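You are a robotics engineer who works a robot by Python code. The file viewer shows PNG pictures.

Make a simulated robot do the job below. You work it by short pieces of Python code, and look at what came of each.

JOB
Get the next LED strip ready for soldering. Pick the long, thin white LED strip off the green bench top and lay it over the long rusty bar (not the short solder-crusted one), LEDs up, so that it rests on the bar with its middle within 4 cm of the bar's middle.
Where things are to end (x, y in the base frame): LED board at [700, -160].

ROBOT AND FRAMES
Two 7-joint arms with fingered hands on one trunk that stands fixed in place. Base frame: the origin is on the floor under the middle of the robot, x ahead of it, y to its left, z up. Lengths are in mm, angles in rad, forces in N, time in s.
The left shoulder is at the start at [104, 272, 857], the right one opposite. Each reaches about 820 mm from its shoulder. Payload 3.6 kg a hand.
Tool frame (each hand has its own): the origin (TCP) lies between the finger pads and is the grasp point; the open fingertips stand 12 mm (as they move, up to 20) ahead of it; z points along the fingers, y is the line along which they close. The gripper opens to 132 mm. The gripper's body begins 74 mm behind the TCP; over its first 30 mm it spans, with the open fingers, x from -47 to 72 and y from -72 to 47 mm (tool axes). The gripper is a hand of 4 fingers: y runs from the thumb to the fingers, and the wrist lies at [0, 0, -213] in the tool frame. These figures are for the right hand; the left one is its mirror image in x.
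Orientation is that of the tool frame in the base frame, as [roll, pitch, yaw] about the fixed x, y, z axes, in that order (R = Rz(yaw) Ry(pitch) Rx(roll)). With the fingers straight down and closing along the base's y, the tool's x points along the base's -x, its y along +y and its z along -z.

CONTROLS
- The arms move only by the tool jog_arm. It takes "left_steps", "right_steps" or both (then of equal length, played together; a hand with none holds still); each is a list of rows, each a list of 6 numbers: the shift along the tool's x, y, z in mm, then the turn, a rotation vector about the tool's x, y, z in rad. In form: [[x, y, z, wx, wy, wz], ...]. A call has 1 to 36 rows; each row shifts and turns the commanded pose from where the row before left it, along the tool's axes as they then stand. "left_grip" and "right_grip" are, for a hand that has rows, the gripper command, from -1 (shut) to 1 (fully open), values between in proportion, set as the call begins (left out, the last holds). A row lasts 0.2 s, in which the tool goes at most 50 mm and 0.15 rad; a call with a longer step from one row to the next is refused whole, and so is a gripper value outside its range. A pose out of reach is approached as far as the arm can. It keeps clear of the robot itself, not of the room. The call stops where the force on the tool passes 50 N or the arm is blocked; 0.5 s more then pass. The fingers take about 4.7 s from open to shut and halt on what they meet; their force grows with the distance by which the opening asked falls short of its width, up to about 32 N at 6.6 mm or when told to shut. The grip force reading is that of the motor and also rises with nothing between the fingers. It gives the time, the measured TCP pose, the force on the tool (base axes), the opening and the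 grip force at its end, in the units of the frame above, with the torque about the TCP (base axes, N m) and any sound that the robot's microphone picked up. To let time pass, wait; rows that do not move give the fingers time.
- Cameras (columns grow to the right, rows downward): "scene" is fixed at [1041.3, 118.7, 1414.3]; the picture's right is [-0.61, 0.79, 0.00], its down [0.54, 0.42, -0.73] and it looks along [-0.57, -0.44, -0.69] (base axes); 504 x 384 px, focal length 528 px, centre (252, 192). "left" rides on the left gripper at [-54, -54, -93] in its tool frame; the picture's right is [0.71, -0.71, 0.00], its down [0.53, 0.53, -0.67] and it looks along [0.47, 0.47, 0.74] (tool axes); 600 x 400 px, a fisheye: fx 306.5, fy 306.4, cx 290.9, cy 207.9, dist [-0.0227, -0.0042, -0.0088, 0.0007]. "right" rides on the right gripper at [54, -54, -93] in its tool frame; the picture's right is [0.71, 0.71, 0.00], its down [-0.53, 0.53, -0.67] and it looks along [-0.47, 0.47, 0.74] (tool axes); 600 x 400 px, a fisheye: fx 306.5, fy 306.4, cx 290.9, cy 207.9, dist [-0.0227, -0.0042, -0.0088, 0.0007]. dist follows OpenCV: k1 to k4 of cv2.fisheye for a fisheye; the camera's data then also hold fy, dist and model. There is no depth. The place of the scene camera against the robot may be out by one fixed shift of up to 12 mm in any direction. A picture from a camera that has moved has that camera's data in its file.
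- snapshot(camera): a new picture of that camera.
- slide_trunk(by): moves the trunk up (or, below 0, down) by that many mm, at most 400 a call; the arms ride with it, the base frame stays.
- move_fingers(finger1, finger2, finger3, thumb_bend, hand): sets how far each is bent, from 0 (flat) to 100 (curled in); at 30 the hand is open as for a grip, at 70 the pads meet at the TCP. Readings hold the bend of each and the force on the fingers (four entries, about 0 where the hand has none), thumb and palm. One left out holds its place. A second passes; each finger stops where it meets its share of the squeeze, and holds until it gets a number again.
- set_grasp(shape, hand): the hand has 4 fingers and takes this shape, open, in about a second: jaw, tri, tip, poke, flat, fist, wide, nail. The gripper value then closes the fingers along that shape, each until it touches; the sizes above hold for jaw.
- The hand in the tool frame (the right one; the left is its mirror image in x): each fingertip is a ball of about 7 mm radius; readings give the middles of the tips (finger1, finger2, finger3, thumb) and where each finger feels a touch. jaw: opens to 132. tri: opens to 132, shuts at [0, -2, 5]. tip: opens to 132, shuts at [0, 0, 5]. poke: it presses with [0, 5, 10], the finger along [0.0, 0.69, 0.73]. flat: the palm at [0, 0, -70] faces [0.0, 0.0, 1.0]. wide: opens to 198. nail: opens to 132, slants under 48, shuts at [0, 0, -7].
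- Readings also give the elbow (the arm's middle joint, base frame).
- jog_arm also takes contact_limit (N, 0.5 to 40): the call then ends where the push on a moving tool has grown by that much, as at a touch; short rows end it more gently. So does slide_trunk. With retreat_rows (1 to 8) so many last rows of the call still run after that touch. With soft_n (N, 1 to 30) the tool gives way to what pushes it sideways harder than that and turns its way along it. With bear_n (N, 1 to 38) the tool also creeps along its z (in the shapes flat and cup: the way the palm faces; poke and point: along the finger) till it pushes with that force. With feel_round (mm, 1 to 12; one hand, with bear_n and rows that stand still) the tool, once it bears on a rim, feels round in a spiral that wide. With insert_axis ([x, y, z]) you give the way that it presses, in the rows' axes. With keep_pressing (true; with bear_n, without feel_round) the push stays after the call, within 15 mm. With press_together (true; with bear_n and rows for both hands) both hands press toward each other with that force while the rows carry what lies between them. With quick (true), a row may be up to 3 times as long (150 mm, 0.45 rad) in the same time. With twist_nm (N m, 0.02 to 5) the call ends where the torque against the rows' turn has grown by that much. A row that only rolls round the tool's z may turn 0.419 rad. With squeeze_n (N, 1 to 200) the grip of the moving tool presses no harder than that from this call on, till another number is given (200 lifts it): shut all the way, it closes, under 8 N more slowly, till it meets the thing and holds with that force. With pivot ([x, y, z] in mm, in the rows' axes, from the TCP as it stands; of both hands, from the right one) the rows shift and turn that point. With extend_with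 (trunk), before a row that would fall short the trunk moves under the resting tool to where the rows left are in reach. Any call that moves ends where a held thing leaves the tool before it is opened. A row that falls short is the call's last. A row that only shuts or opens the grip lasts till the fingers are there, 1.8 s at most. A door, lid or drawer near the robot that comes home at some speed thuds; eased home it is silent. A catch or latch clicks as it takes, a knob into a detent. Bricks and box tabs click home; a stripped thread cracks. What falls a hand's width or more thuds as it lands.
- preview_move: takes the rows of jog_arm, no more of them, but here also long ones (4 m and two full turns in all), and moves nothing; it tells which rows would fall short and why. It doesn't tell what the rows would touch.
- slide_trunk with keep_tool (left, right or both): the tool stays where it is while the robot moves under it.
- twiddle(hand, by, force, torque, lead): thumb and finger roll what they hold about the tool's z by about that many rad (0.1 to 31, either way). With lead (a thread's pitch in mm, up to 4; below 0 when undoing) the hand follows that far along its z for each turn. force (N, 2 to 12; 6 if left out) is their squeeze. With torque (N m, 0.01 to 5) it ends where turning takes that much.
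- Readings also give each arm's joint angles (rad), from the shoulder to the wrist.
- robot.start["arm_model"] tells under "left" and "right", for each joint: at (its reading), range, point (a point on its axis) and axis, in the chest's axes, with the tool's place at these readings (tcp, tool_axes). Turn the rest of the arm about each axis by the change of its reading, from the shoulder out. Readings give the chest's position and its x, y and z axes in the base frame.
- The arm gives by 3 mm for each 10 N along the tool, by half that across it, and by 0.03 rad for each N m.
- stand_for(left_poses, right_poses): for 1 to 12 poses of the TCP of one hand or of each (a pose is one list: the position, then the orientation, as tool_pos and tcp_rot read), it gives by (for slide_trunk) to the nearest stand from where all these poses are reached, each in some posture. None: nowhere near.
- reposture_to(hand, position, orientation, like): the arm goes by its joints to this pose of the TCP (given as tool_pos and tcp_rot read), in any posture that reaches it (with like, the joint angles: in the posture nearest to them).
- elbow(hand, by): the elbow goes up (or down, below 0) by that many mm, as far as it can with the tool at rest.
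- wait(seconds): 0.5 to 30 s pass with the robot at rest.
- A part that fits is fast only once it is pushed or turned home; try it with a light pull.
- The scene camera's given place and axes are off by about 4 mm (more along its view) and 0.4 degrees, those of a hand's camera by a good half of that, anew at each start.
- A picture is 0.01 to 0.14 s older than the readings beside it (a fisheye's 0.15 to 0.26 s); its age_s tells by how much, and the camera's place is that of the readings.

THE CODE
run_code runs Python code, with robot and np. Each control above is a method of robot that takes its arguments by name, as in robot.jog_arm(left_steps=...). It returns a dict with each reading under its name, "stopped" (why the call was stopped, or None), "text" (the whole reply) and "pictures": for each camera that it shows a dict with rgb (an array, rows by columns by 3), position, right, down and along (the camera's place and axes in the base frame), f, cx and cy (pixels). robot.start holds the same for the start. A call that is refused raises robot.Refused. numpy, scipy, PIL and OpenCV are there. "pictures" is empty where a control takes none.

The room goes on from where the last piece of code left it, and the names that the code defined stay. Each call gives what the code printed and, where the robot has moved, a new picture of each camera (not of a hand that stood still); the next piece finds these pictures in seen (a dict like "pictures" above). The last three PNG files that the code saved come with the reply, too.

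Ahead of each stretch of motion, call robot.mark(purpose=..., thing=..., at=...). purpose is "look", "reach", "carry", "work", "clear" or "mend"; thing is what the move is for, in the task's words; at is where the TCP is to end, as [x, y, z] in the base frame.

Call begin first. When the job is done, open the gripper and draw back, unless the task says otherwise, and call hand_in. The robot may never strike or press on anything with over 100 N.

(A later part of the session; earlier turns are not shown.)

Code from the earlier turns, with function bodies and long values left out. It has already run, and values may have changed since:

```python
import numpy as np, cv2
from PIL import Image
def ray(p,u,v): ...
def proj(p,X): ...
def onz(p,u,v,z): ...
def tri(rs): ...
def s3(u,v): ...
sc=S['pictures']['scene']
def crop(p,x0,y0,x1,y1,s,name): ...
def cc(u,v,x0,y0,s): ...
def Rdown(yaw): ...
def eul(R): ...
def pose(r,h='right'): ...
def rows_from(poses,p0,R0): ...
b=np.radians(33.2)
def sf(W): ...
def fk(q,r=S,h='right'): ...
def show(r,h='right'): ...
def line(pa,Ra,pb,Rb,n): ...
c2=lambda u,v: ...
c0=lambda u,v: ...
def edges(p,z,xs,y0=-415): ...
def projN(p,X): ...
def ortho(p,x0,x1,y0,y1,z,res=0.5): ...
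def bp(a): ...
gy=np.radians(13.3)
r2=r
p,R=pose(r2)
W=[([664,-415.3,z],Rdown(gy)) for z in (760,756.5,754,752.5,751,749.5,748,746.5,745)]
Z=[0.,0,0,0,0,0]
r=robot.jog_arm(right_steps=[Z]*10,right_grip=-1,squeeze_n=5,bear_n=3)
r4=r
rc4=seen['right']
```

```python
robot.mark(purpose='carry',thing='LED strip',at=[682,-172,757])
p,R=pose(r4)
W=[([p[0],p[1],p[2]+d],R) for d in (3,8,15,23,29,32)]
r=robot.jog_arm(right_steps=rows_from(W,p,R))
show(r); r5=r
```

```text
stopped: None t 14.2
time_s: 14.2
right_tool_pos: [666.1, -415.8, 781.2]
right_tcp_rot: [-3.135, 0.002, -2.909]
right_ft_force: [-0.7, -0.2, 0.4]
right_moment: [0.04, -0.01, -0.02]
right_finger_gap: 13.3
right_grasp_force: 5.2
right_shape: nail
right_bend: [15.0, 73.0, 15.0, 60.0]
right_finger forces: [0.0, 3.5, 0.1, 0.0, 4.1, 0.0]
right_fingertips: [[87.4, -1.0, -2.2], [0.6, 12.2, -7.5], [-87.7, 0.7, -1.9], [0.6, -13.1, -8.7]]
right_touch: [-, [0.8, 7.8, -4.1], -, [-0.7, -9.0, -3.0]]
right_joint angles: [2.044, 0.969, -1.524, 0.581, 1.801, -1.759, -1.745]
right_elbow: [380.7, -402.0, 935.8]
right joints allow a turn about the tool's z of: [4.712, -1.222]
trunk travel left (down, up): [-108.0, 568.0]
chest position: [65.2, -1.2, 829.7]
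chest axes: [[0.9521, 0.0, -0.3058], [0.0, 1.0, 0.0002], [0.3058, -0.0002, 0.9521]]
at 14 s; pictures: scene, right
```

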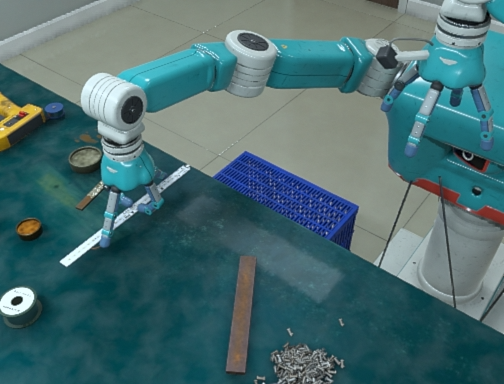

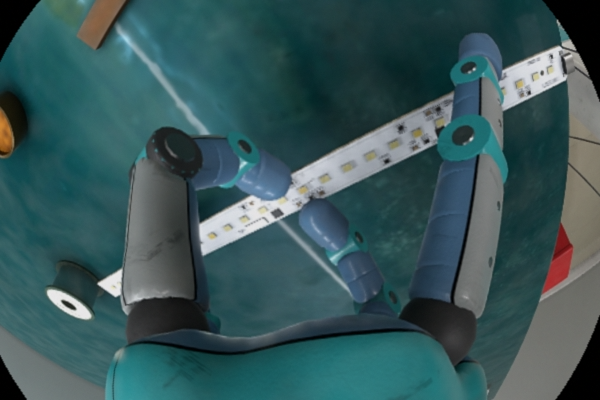

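```python
rc5=seen['right'];sc5=seen['scene']
crop(sc5,50,150,210,290,8,'c3.png');crop(rc5,0,0,600,400,3,'c1.png')
p,R=pose(r5)
print(edges(rc5,784,[545,555,610,630,650,690,700]))
for name,(u,v) in {'s1':(868,995),'s2':(783,1135),'pile':(815,1065),'pile2':(825,1120),'s3':(1023,966)}.items(): print(name,onz(sc,*s3(u,v),752)+[1.8,5.7,0])
py=np.radians(48)
for x in (676,680,684,688):
    y=-160.4-(699-x)*np.tan(b)
    W=[([x,y,775],Rdown(py)),([x,y,755],Rdown(py))]
    print(x,y,robot.preview_move(right_steps=rows_from(W,p,R))['text'], np.linalg.norm(np.array([x,y,755+213])-fk(r5['right_joint angles'],r5)[2][1]))
print(fk(r5['right_joint angles'],r5))
```

```text
[[ 545.  -428.7 -412.4 -420.5   16.3]
 [ 555.  -428.5 -412.1 -420.3   16.4]
 [ 610.  -426.4 -410.8 -418.6   15.6]
 [ 630.  -426.2 -410.4 -418.3   15.8]
 [ 650.  -425.5 -409.7 -417.6   15.8]
 [ 690.  -424.7 -408.2 -416.4   16.5]
 [ 700.  -424.4 -408.  -416.2   16.4]]
s1 [686.6 -84.9 752. ]
s2 [767.7 -74.3 752. ]
pile [731.6 -83.2 752. ]
pile2 [750.6 -63.8 752. ]
s3 [627.7 -34.8 752. ]
676 -175.45077826307934 every row is in reach
right fingertips at the last pose, as now bent (base frame): [[617.0, -238.0, 758.0], [667.0, -166.0, 764.0], [734.0, -109.0, 757.0], [685.0, -183.0, 764.0]] 588.4948443222966
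680 -172.83325160863077 every row is in reach
right fingertips at the last pose, as now bent (base frame): [[621.0, -236.0, 758.0], [671.0, -163.0, 764.0], [738.0, -107.0, 757.0], [689.0, -180.0, 764.0]] 592.7962376752921
684 -170.21572495418218 every row is in reach
right fingertips at the last pose, as now bent (base frame): [[625.0, -233.0, 758.0], [675.0, -161.0, 764.0], [742.0, -104.0, 757.0], [693.0, -177.0, 764.0]] 597.1049153219327
688 -167.5981982997336 every row is in reach
right fingertips at the last pose, as now bent (base frame): [[629.0, -231.0, 758.0], [679.0, -158.0, 764.0], [746.0, -102.0, 757.0], [697.0, -175.0, 764.0]] 601.4207207045803
(array([ 665.5, -415.9,  782.4]), array([[-1. , -0.2,  0. ],
       [-0.2,  1. , -0. ],
       [-0. , -0. , -1. ]]), array([[  83.4, -215.7,  825.1],
       [ 108.9, -275.1,  846.3],
       [ 186.2, -320.7,  873.2],
       [ 381.8, -402.4,  933.3],
       [ 472.4, -425.6,  957.7],
       [ 664.3, -414.5,  995.3],
       [ 664.6, -414.9,  940.3]]))
at 14 s; pictures: scene, c3.png, c1.png
```

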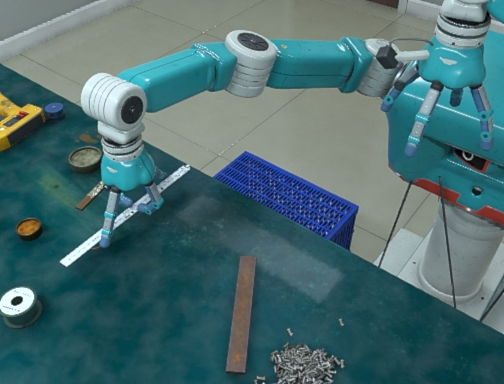

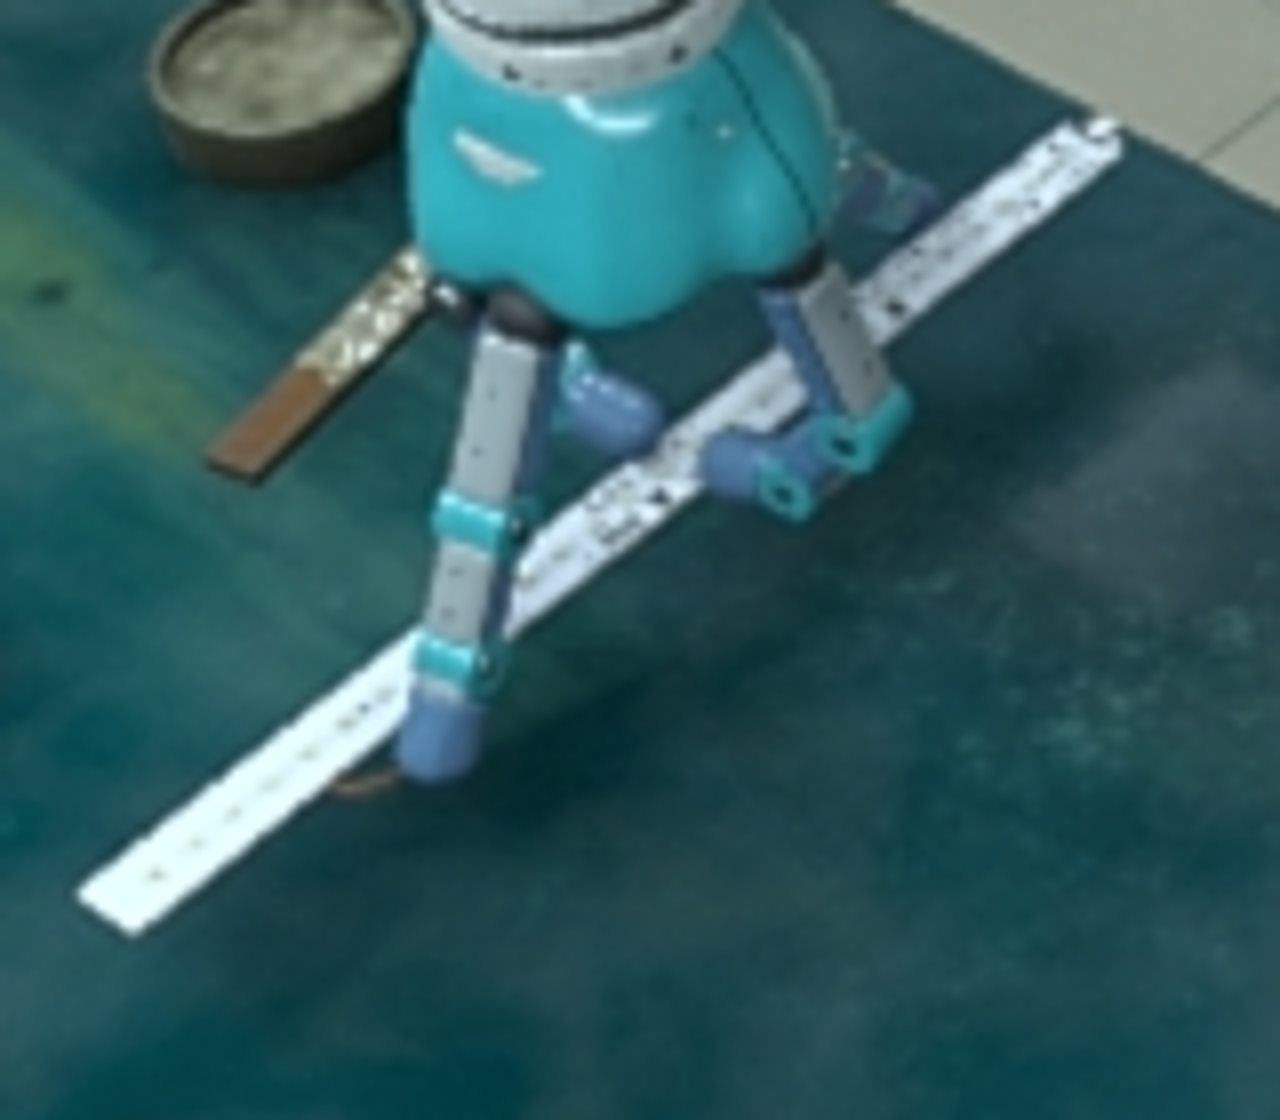

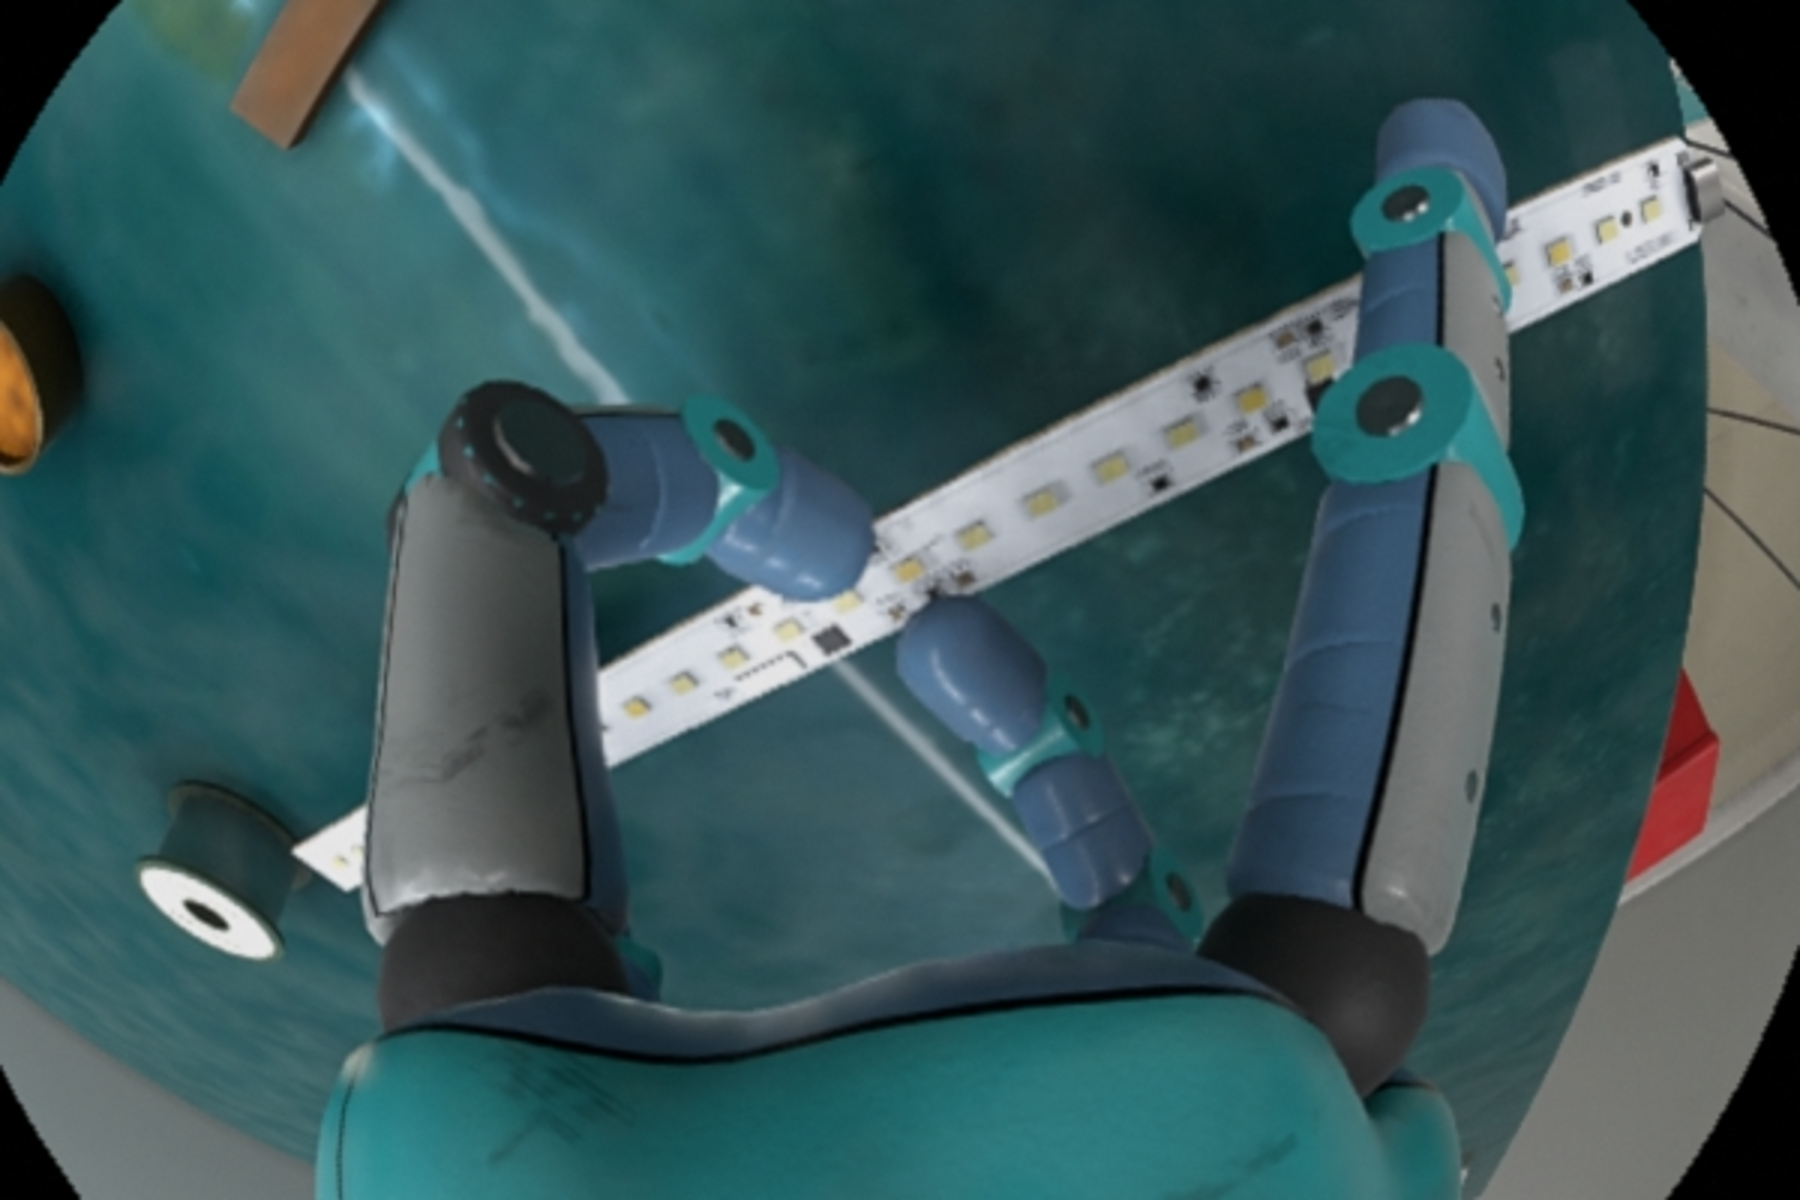

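```python
py=np.radians(47.7)
p,R=pose(r5)
r=robot.jog_arm(right_steps=rows_from(line(p,R,[680,-172.8,778],Rdown(py),16),p,R))
show(r); r6=r
```

```text
stopped: None t 17.8
time_s: 17.8
right_tool_pos: [680.3, -171.8, 778.0]
right_tcp_rot: [3.137, 0.002, -2.311]
right_ft_force: [0.1, -0.7, 0.2]
right_moment: [0.07, 0.03, -0.04]
right_finger_gap: 13.3
right_grasp_force: 5.0
right_shape: nail
right_bend: [15.0, 73.0, 15.0, 60.0]
right_finger forces: [0.0, 3.6, 0.0, 0.0, 3.8, 0.0]
right_fingertips: [[87.4, -1.0, -2.2], [0.6, 12.2, -7.5], [-87.7, 0.7, -1.9], [0.6, -13.1, -8.7]]
right_touch: [-, [1.5, 7.7, -3.5], -, [-1.0, -8.5, -3.0]]
right_joint angles: [2.107, 0.508, -1.408, 0.461, 1.768, -1.77, -1.984]
right_elbow: [406.5, -259.2, 929.6]
right joints allow a turn about the tool's z of: [5.061, -1.047]
trunk travel left (down, up): [-108.0, 568.0]
chest position: [65.2, 0.7, 834.1]
chest axes: [[0.9532, 0.0, -0.3024], [0.0, 1.0, -0.0001], [0.3024, 0.0001, 0.9532]]
at 18 s; pictures: scene, right
```

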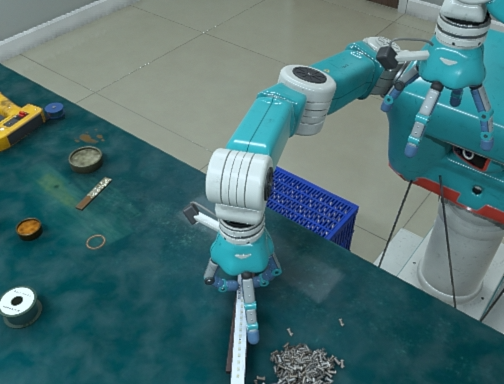

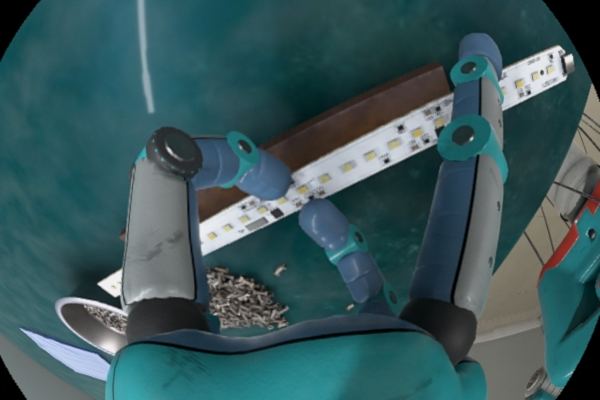

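```python
rc6=seen['right'];sc6=seen['scene']
crop(sc6,190,250,310,384,8,'c3.png');crop(rc6,0,0,600,400,3,'c1.png')
im=(255*(rc6['rgb']/255.)**0.6).astype('u1')
Image.fromarray(im[40:260,100:480]).resize((380*5,220*5),Image.BICUBIC).save('c2.png')
```

```text
at 18 s; pictures: c3.png, c1.png, c2.png
```

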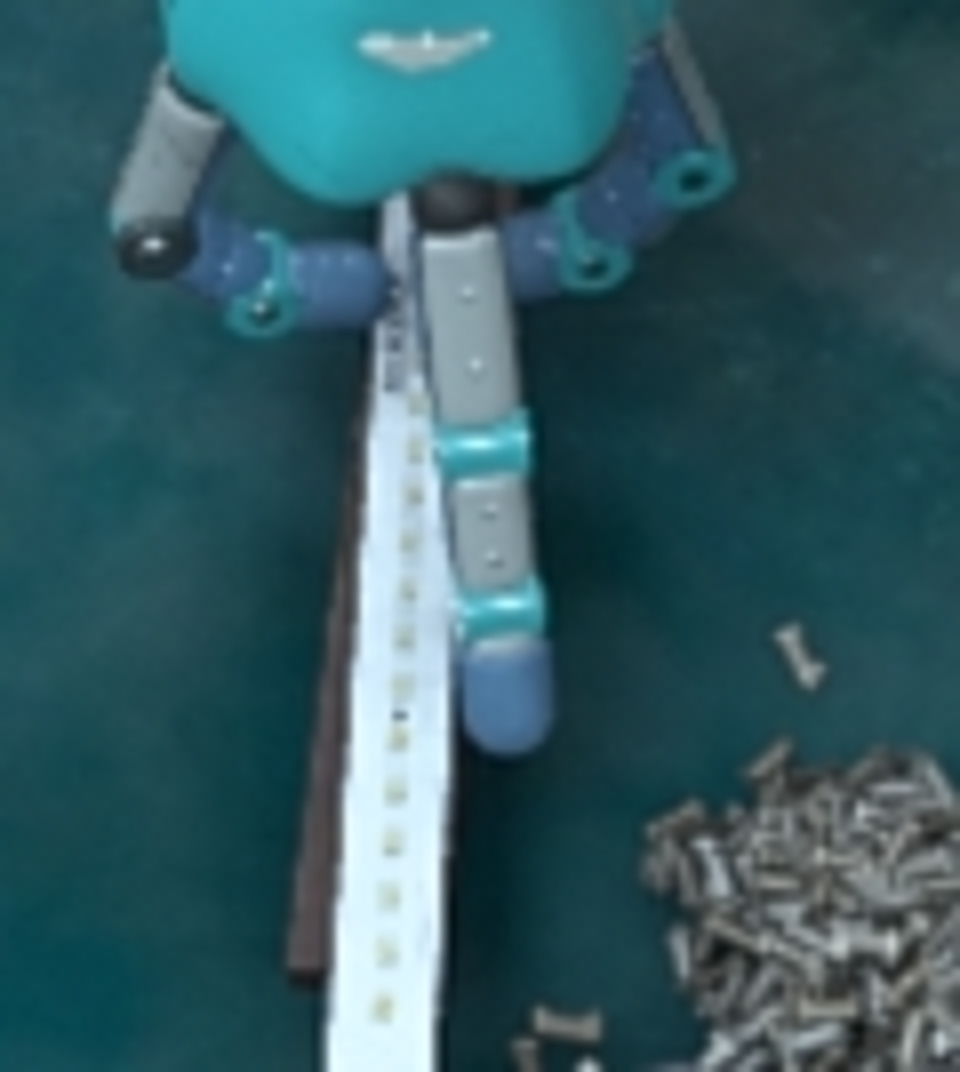

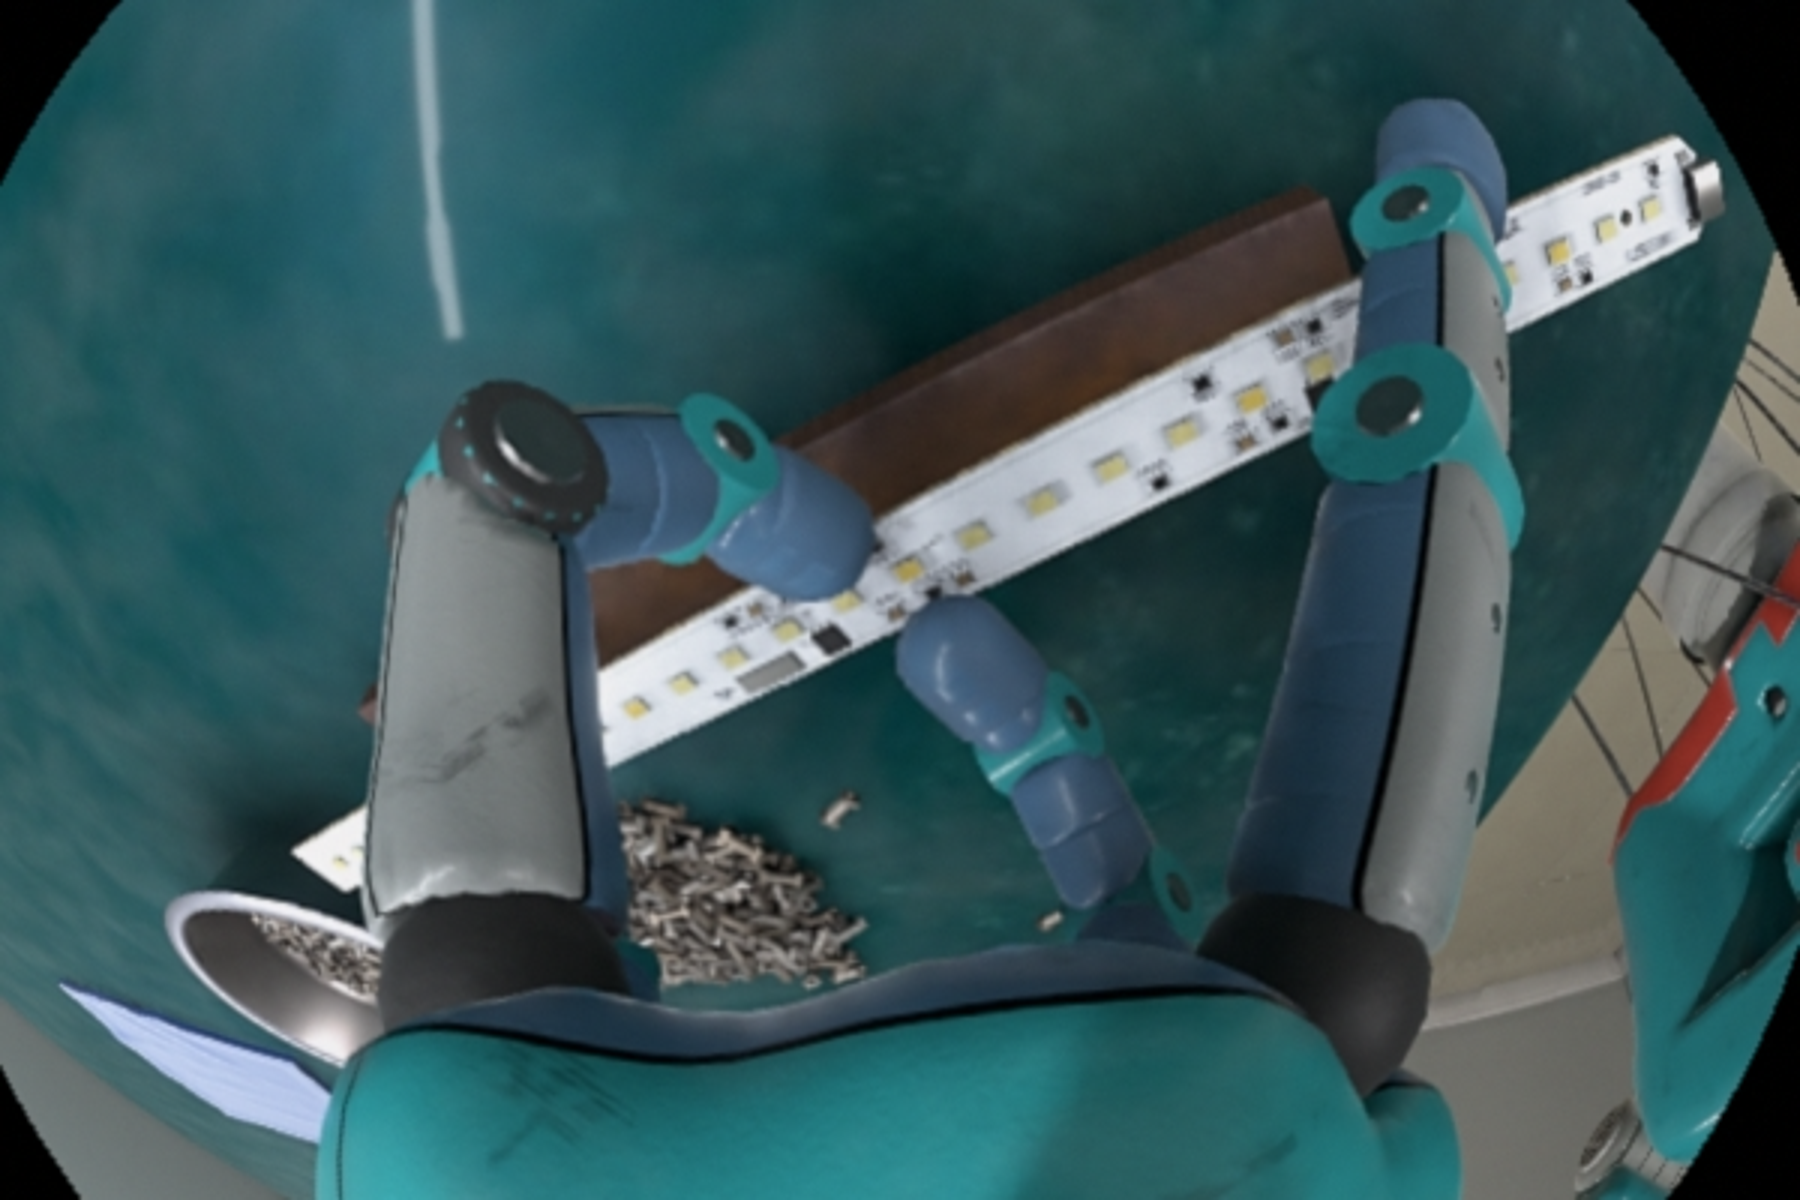

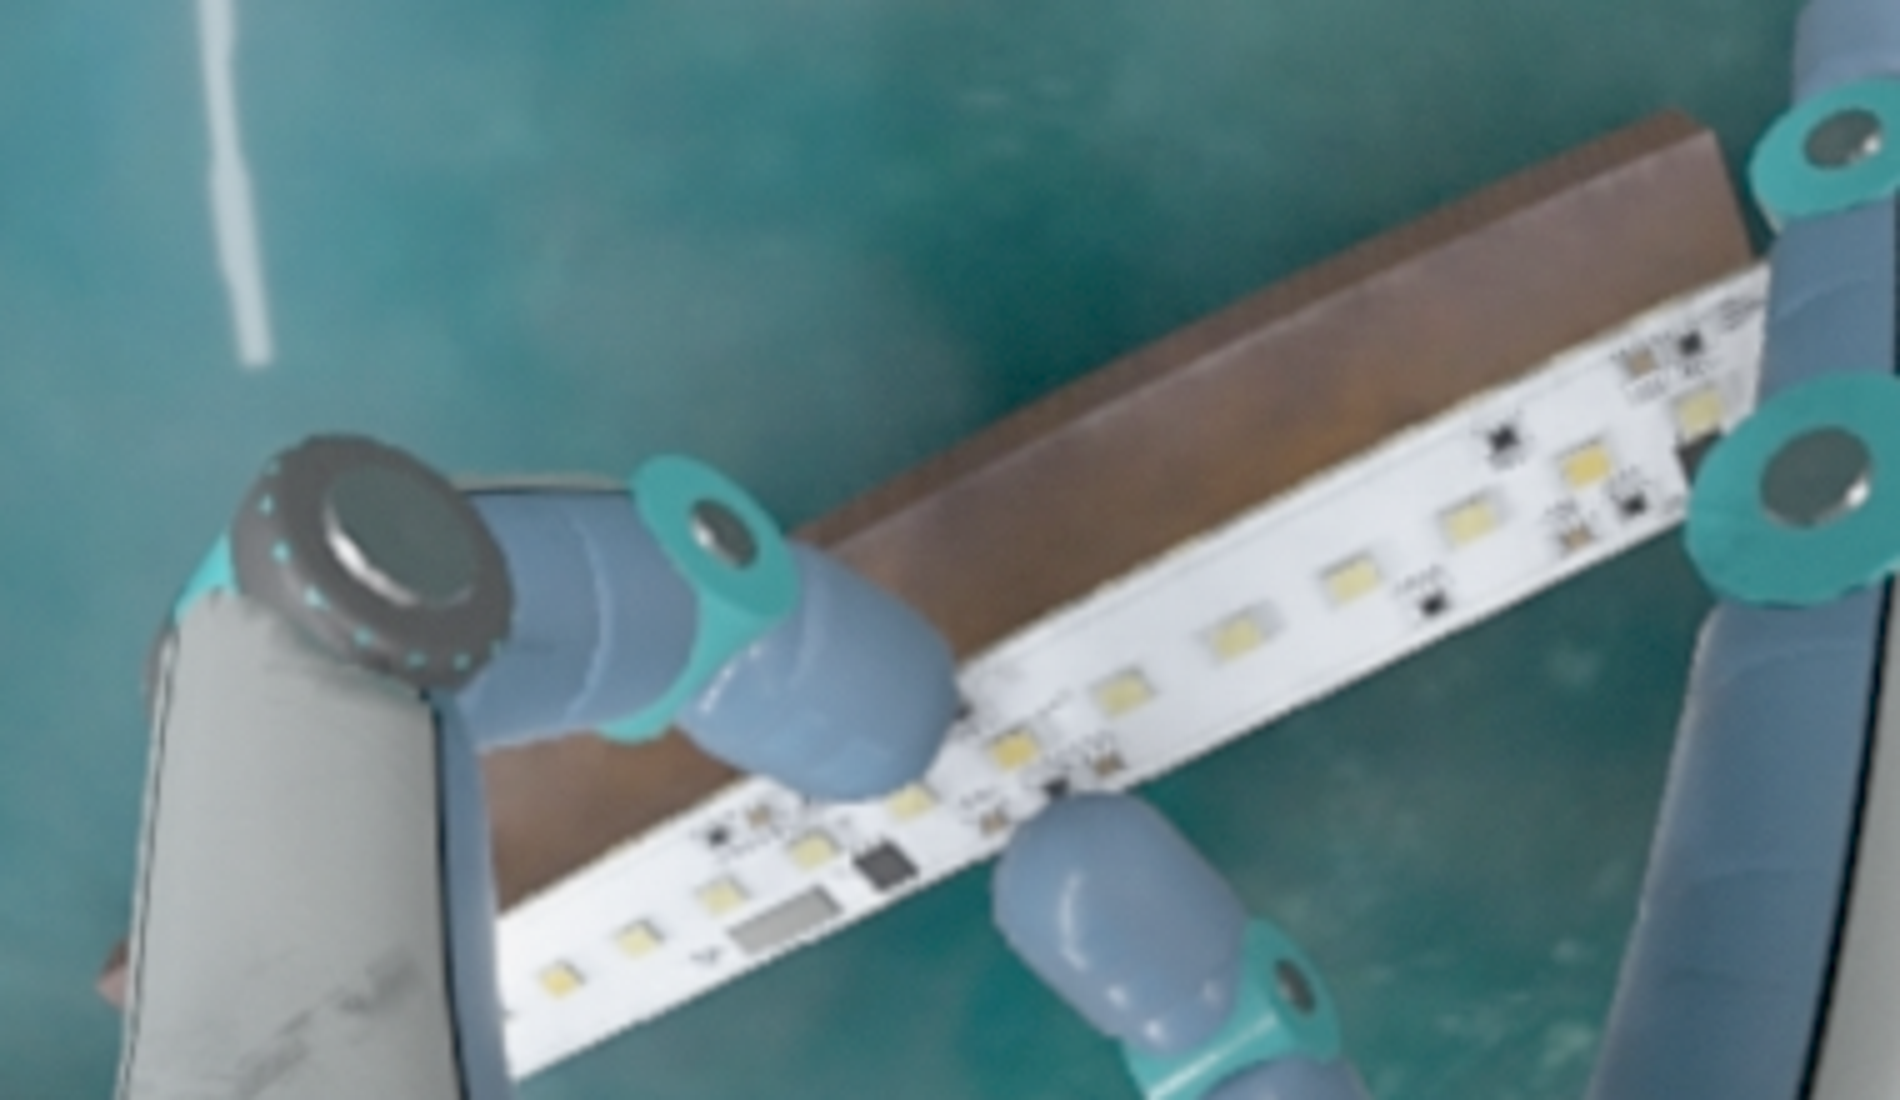

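```python
c5=lambda u,v:cc(u,v,100,40,5)
ub=np.array([np.cos(b),np.sin(b),0]);nb=np.array([-np.sin(b),np.cos(b),0]);B0=np.array([699,-160.4,0])
bl=lambda X:np.array([(X-B0)@ub,(X-B0)@nb,X[2]])
print('bottom',[bl(onz(rc6,*c5(*a),750)) for a in [(1672,108),(1300,270),(1000,418),(795,533)]])
for z in (755,756,757,758): print('top',z,[bl(onz(rc6,*c5(*a),z)) for a in [(1712,130),(1300,308),(1000,459),(850,540),(98,985)]])
p,R=pose(r6)
print('tcp',bl(p),[bl(p+R@np.array(t)) for t in r6['right_fingertips']])
print('leds',[bl(onz(rc6,*s3(*a),z)) for a,z in [((1651,209),783),((1252,399),782),((1042,502),781.3),((908,569),781),((636,708),780.5),((342,861),779.5)]])
print('ends',[bl(onz(rc6,*s3(*a),z)) for a,z in [((292,851),779.5),((345,892),779.5),((1676,137),783),((1700,240),783)]])
for z in (780,790,800,810): print('bowl rim',z,[bl(onz(rc6,*s3(*a),z)) for a in [(168,915),(210,892),(300,905),(380,938),(340,1062)]])
```

```text
bottom [array([-98.8, -10.2, 750. ]), array([-62.2, -10.2, 750. ]), array([-32.9, -10.1, 750. ]), array([-11. ,  -9.5, 750. ])]
top 755 [array([-100. ,   -9.2,  755. ]), array([-60.6,  -9.3, 755. ]), array([-32.1,  -8.9, 755. ]), array([-16.7,  -8.6, 755. ]), array([100.4,  -7.9, 755. ])]
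top 756 [array([-99.7,  -9.7, 756. ]), array([-60.6,  -9.8, 756. ]), array([-32.3,  -9.4, 756. ]), array([-17.1,  -9.1, 756. ]), array([ 99.1,  -8.3, 756. ])]
top 757 [array([-99.3, -10.1, 757. ]), array([-60.6, -10.3, 757. ]), array([-32.6,  -9.9, 757. ]), array([-17.5,  -9.6, 757. ]), array([ 97.7,  -8.8, 757. ])]
top 758 [array([-99. , -10.6, 758. ]), array([-60.6, -10.7, 758. ]), array([-32.8, -10.3, 758. ]), array([-17.9, -10.1, 758. ]), array([ 96.3,  -9.3, 758. ])]
tcp [-21.9   0.7 778. ] [array([-106.3,  -22. ,  780. ]), array([-25.5,  12.3, 785.6]), array([ 62.9,  23.2, 780.1]), array([-19.2, -12.2, 786.6])]
leds [array([-139.1,   -5.7,  783. ]), array([-74.2,  -2.1, 782. ]), array([-46. ,  -0.4, 781.3]), array([-27. ,   0.7, 781. ]), array([ 20.7,   3.4, 780.5]), array([116.3,   8.4, 779.5])]
ends [array([127.4,   0.2, 779.5]), array([129. ,  17.1, 779.5]), array([-147.1,  -14.4,  783. ]), array([-149.7,    1.8,  783. ])]
bowl rim 780 [array([221.6,   0.4, 780. ]), array([180.5,  -0.1, 780. ]), array([150.1,  15.4, 780. ]), array([139.4,  34.9, 780. ]), array([266.2,  95.6, 780. ])]
bowl rim 790 [array([190.8,  -6.6, 790. ]), array([154.2,  -7.1, 790. ]), array([127.1,   6.7, 790. ]), array([117.6,  24.1, 790. ]), array([230.5,  78.1, 790. ])]
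bowl rim 800 [array([159.9, -13.7, 800. ]), array([127.9, -14.1, 800. ]), array([104.1,  -2. , 800. ]), array([ 95.8,  13.3, 800. ]), array([194.7,  60.6, 800. ])]
bowl rim 810 [array([129.1, -20.7, 810. ]), array([101.5, -21.1, 810. ]), array([ 81.1, -10.7, 810. ]), array([ 73.9,   2.4, 810. ]), array([159. ,  43.1, 810. ])]
at 18 s; pictures: none, as the robot has not moved
```

```python
rim=[(165,920),(180,898),(215,890),(260,894),(300,905),(345,921),(380,938),(175,950),(215,990),(280,1035),(340,1065)]
for z in (770,775,780,785,790):
    P=np.array([onz(rc6,*s3(*a),z) for a in rim])
    A=np.c_[2*P[:,:2],np.ones(len(P))];s=np.linalg.lstsq(A,(P[:,:2]**2).sum(1),rcond=None)[0];rad=np.sqrt(s[2]+s[0]**2+s[1]**2)
    C=np.array([[s[0]+rad*np.cos(t),s[1]+rad*np.sin(t),z] for t in np.linspace(0,6.28,200)])
    uv=np.array([proj(sc,X-[1.8,5.7,0]) for X in C]);i=uv[:,1].argmin()
    e=B0+ub*129+nb*19
    print(z,s[:2],round(rad,1),bl(np.array([s[0],s[1],z])),'top in scene',uv[i],'strip corner clearance',round(np.linalg.norm(e[:2]-s[:2])-rad,1))
crop(sc6,220,350,330,384,12,'c3.png')
```

```text
770 [845.6  36.1] 81.6 [230.2  84.2 770. ] top in scene [294.1 407.1] strip corner clearance 38.8
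775 [837.6  22.1] 77.5 [215.9  76.9 775. ] top in scene [288.8 396.8] strip corner clearance 26.9
780 [829.6   8.2] 73.5 [201.6  69.5 780. ] top in scene [283.7 386.6] strip corner clearance 14.9
785 [821.6  -5.8] 69.5 [187.3  62.2 785. ] top in scene [278.5 376.6] strip corner clearance 3.1
790 [813.6 -19.8] 65.4 [172.9  54.9 790. ] top in scene [273.5 366.7] strip corner clearance -8.7
at 18 s; pictures: c3.png
```

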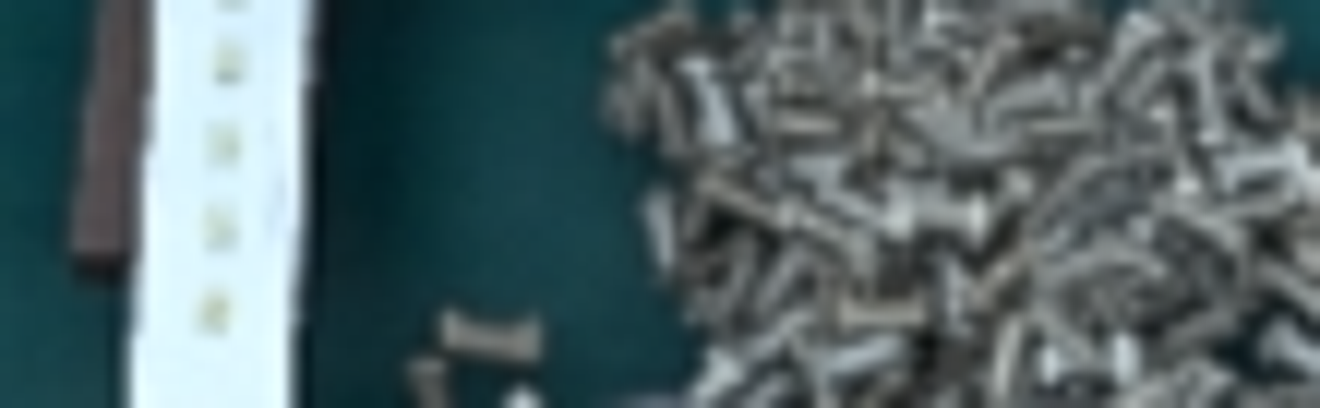

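```python
py=np.radians(46.7)
T=B0+ub*(-22)+nb*2.2
print(T)
robot.mark(purpose='carry',thing='LED strip',at=[float(T[0]),float(T[1]),757])
p,R=pose(r6)
W=line(p,R,[T[0],T[1],764],Rdown(py),4)+[([T[0],T[1],z],Rdown(py)) for z in np.arange(762.8,752,-1.2)]
r=robot.jog_arm(right_steps=rows_from(W,p,R),contact_limit=1.8)
show(r); r7=r
```

```text
[ 679.4 -170.6    0. ]
stopped: stopped in row 11 (right hand): the force on the tool changed by as much as was asked; the commanded pose now lies on the row's line, as far along as the tool got t 20.6
time_s: 20.6
right_tool_pos: [679.0, -171.2, 758.8]
right_tcp_rot: [-3.141, -0.002, -2.329]
right_ft_force: [-0.2, 0.6, 0.9]
right_moment: [-0.04, 0.02, 0.01]
right_finger_gap: 12.1
right_grasp_force: 4.7
right_shape: nail
right_bend: [15.0, 72.0, 15.0, 60.0]
right_finger forces: [0.0, 6.5, 0.0, 0.0, 5.8, 0.1]
right_fingertips: [[87.4, -1.0, -2.2], [0.0, 11.5, -6.9], [-87.7, 0.7, -1.9], [0.2, -11.8, -8.5]]
right_touch: [-, [-0.1, 8.2, -2.5], -, [-1.8, -7.4, -3.1]]
right_joint angles: [2.072, 0.541, -1.4, 0.557, 1.754, -1.735, -1.913]
right_elbow: [409.5, -271.6, 922.5]
right joints allow a turn about the tool's z of: [4.887, -1.047]
trunk travel left (down, up): [-110.0, 565.0]
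chest position: [65.1, 0.5, 834.1]
chest axes: [[0.9532, 0.0, -0.3023], [0.0, 1.0, 0.0001], [0.3023, -0.0001, 0.9532]]
stopped in row 11 (right hand): the force on the tool changed by as much as was asked; the commanded pose now lies on the row's line, as far along as the tool got
at 21 s; pictures: scene, right
```

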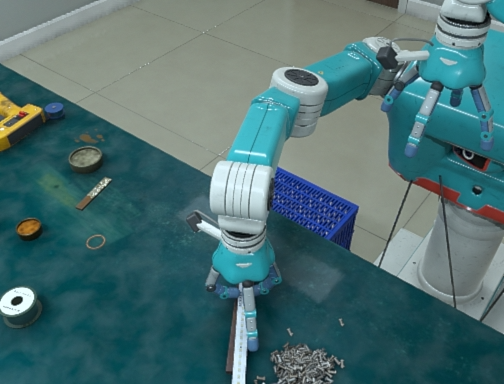

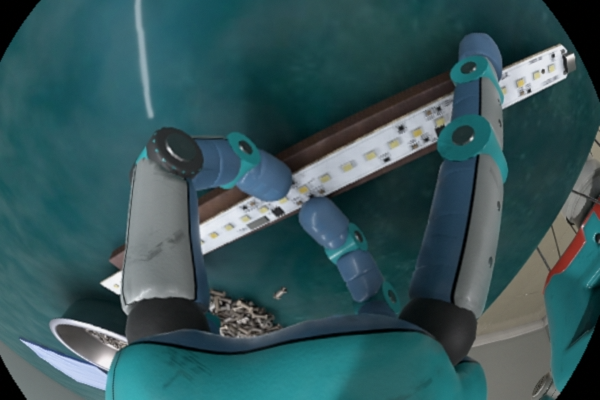

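```python
robot.mark(purpose='clear',thing='LED strip',at=[560,-270,880])
r=robot.jog_arm(right_steps=[Z],right_grip=-0.52)
print(r['right_tool_pos'],r['right_finger_gap'],r['right_finger forces'],r['right_fingertips'],r['stopped'])
if r['right_finger_gap']>26 and max(r['right_finger forces'])<1.5:
    p,R=pose(r)
    P0=p;P1=p+[0,0,55];P3=np.array([560,-270,880.]);P2=p+[-40,-33,70]
    W=[]
    for i in range(1,13):
        s=(1-np.cos(np.pi*i/12))/2
        W.append(((1-s)**3*P0+3*s*(1-s)**2*P1+3*s*s*(1-s)*P2+s**3*P3,R))
    r=robot.jog_arm(right_steps=rows_from(W,p,R))
show(r); r8=r
```

```text
[679.1, -171.1, 758.5] 30.7 [0.1, 0.1, 0.1, 0.1, 0.0, 0.0] [[94.2, 0.6, -7.0], [-0.2, 22.0, -6.5], [-90.6, 0.1, -3.6], [-0.5, -22.5, -7.2]] None
stopped: None t 24.7
time_s: 24.7
right_tool_pos: [559.5, -268.6, 881.4]
right_tcp_rot: [-3.14, 0.001, -2.33]
right_ft_force: [-0.1, -0.2, -1.2]
right_moment: [0.01, 0.0, 0.0]
right_finger_gap: 31.8
right_grasp_force: 0.0
right_shape: nail
right_bend: [6.0, 66.0, 10.0, 54.0]
right_finger forces: [0.1, 0.1, 0.1, 0.0, 0.0, 0.0]
right_fingertips: [[94.9, 0.0, -8.2], [-0.2, 22.0, -6.5], [-90.8, 0.7, -4.8], [-0.5, -22.5, -7.2]]
right_joint angles: [2.269, 1.126, -1.442, 1.3, 1.979, -1.871, -1.667]
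right_elbow: [336.8, -431.2, 998.7]
right joints allow a turn about the tool's z of: [4.887, -1.396]
trunk travel left (down, up): [-110.0, 565.0]
chest position: [65.1, 0.6, 834.2]
chest axes: [[0.9532, 0.0, -0.3022], [0.0, 1.0, 0.0], [0.3022, 0.0, 0.9532]]
at 25 s; pictures: scene, right
```

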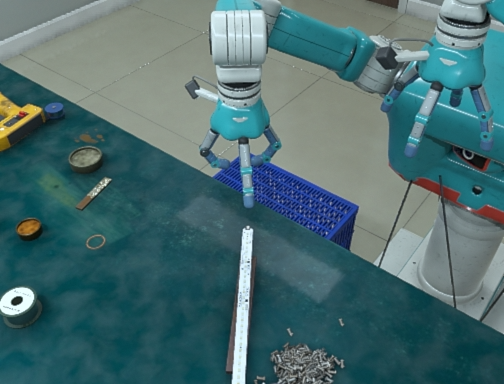

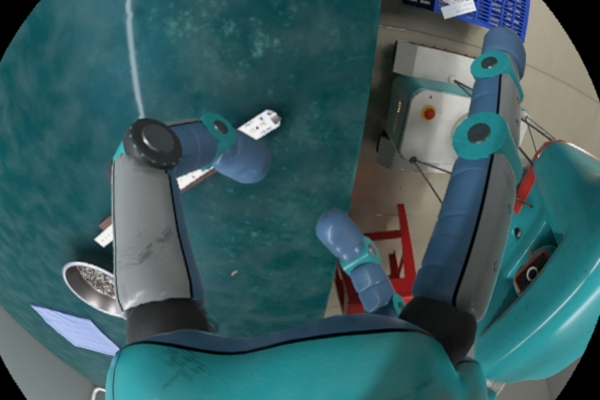

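```python
rc8=seen['right'];sc8=seen['scene']
for z in (759,761):
    a=onz(rc8,276,117,z);e=onz(rc8,98.5,243,z);print(z,a,e,(a+e)/2,np.linalg.norm(a-e),bl((a+e)/2))
a=onz(sc8,247.5,229,760)+[1.8,5.7,0];e=onz(sc8,238,383,760)+[1.8,5.7,0];d=(e-a)/np.linalg.norm(e-a);print(a,a+d*140,bl(a+d*140))
A=np.hstack([sc['rgb'][215:384,205:300],sc8['rgb'][215:384,205:300]])
Image.fromarray(A).resize((A.shape[1]*7,A.shape[0]*7),Image.BICUBIC).save('c1.png')
Image.fromarray(np.clip(np.abs(sc['rgb'].astype(int)-sc8['rgb'])*3,0,255).astype('u1')).resize((1008,768)).save('c2.png')
crop(rc8,50,90,310,320,5,'c3.png')
```

```text
759 [ 572.7 -246.4  759. ] [800.3 -87.  759. ] [ 686.5 -166.7  759. ] 277.8328216786471 [-13.9   1.6 759. ]
761 [ 572.6 -247.3  761. ] [798.1 -89.4 761. ] [ 685.3 -168.4  761. ] 275.2507322578419 [-15.8   0.8 761. ]
[ 573.  -249.3  760. ] [ 687.  -167.9  760. ] [-14.2   0.3 760. ]
at 25 s; pictures: c1.png, c2.png, c3.png
```

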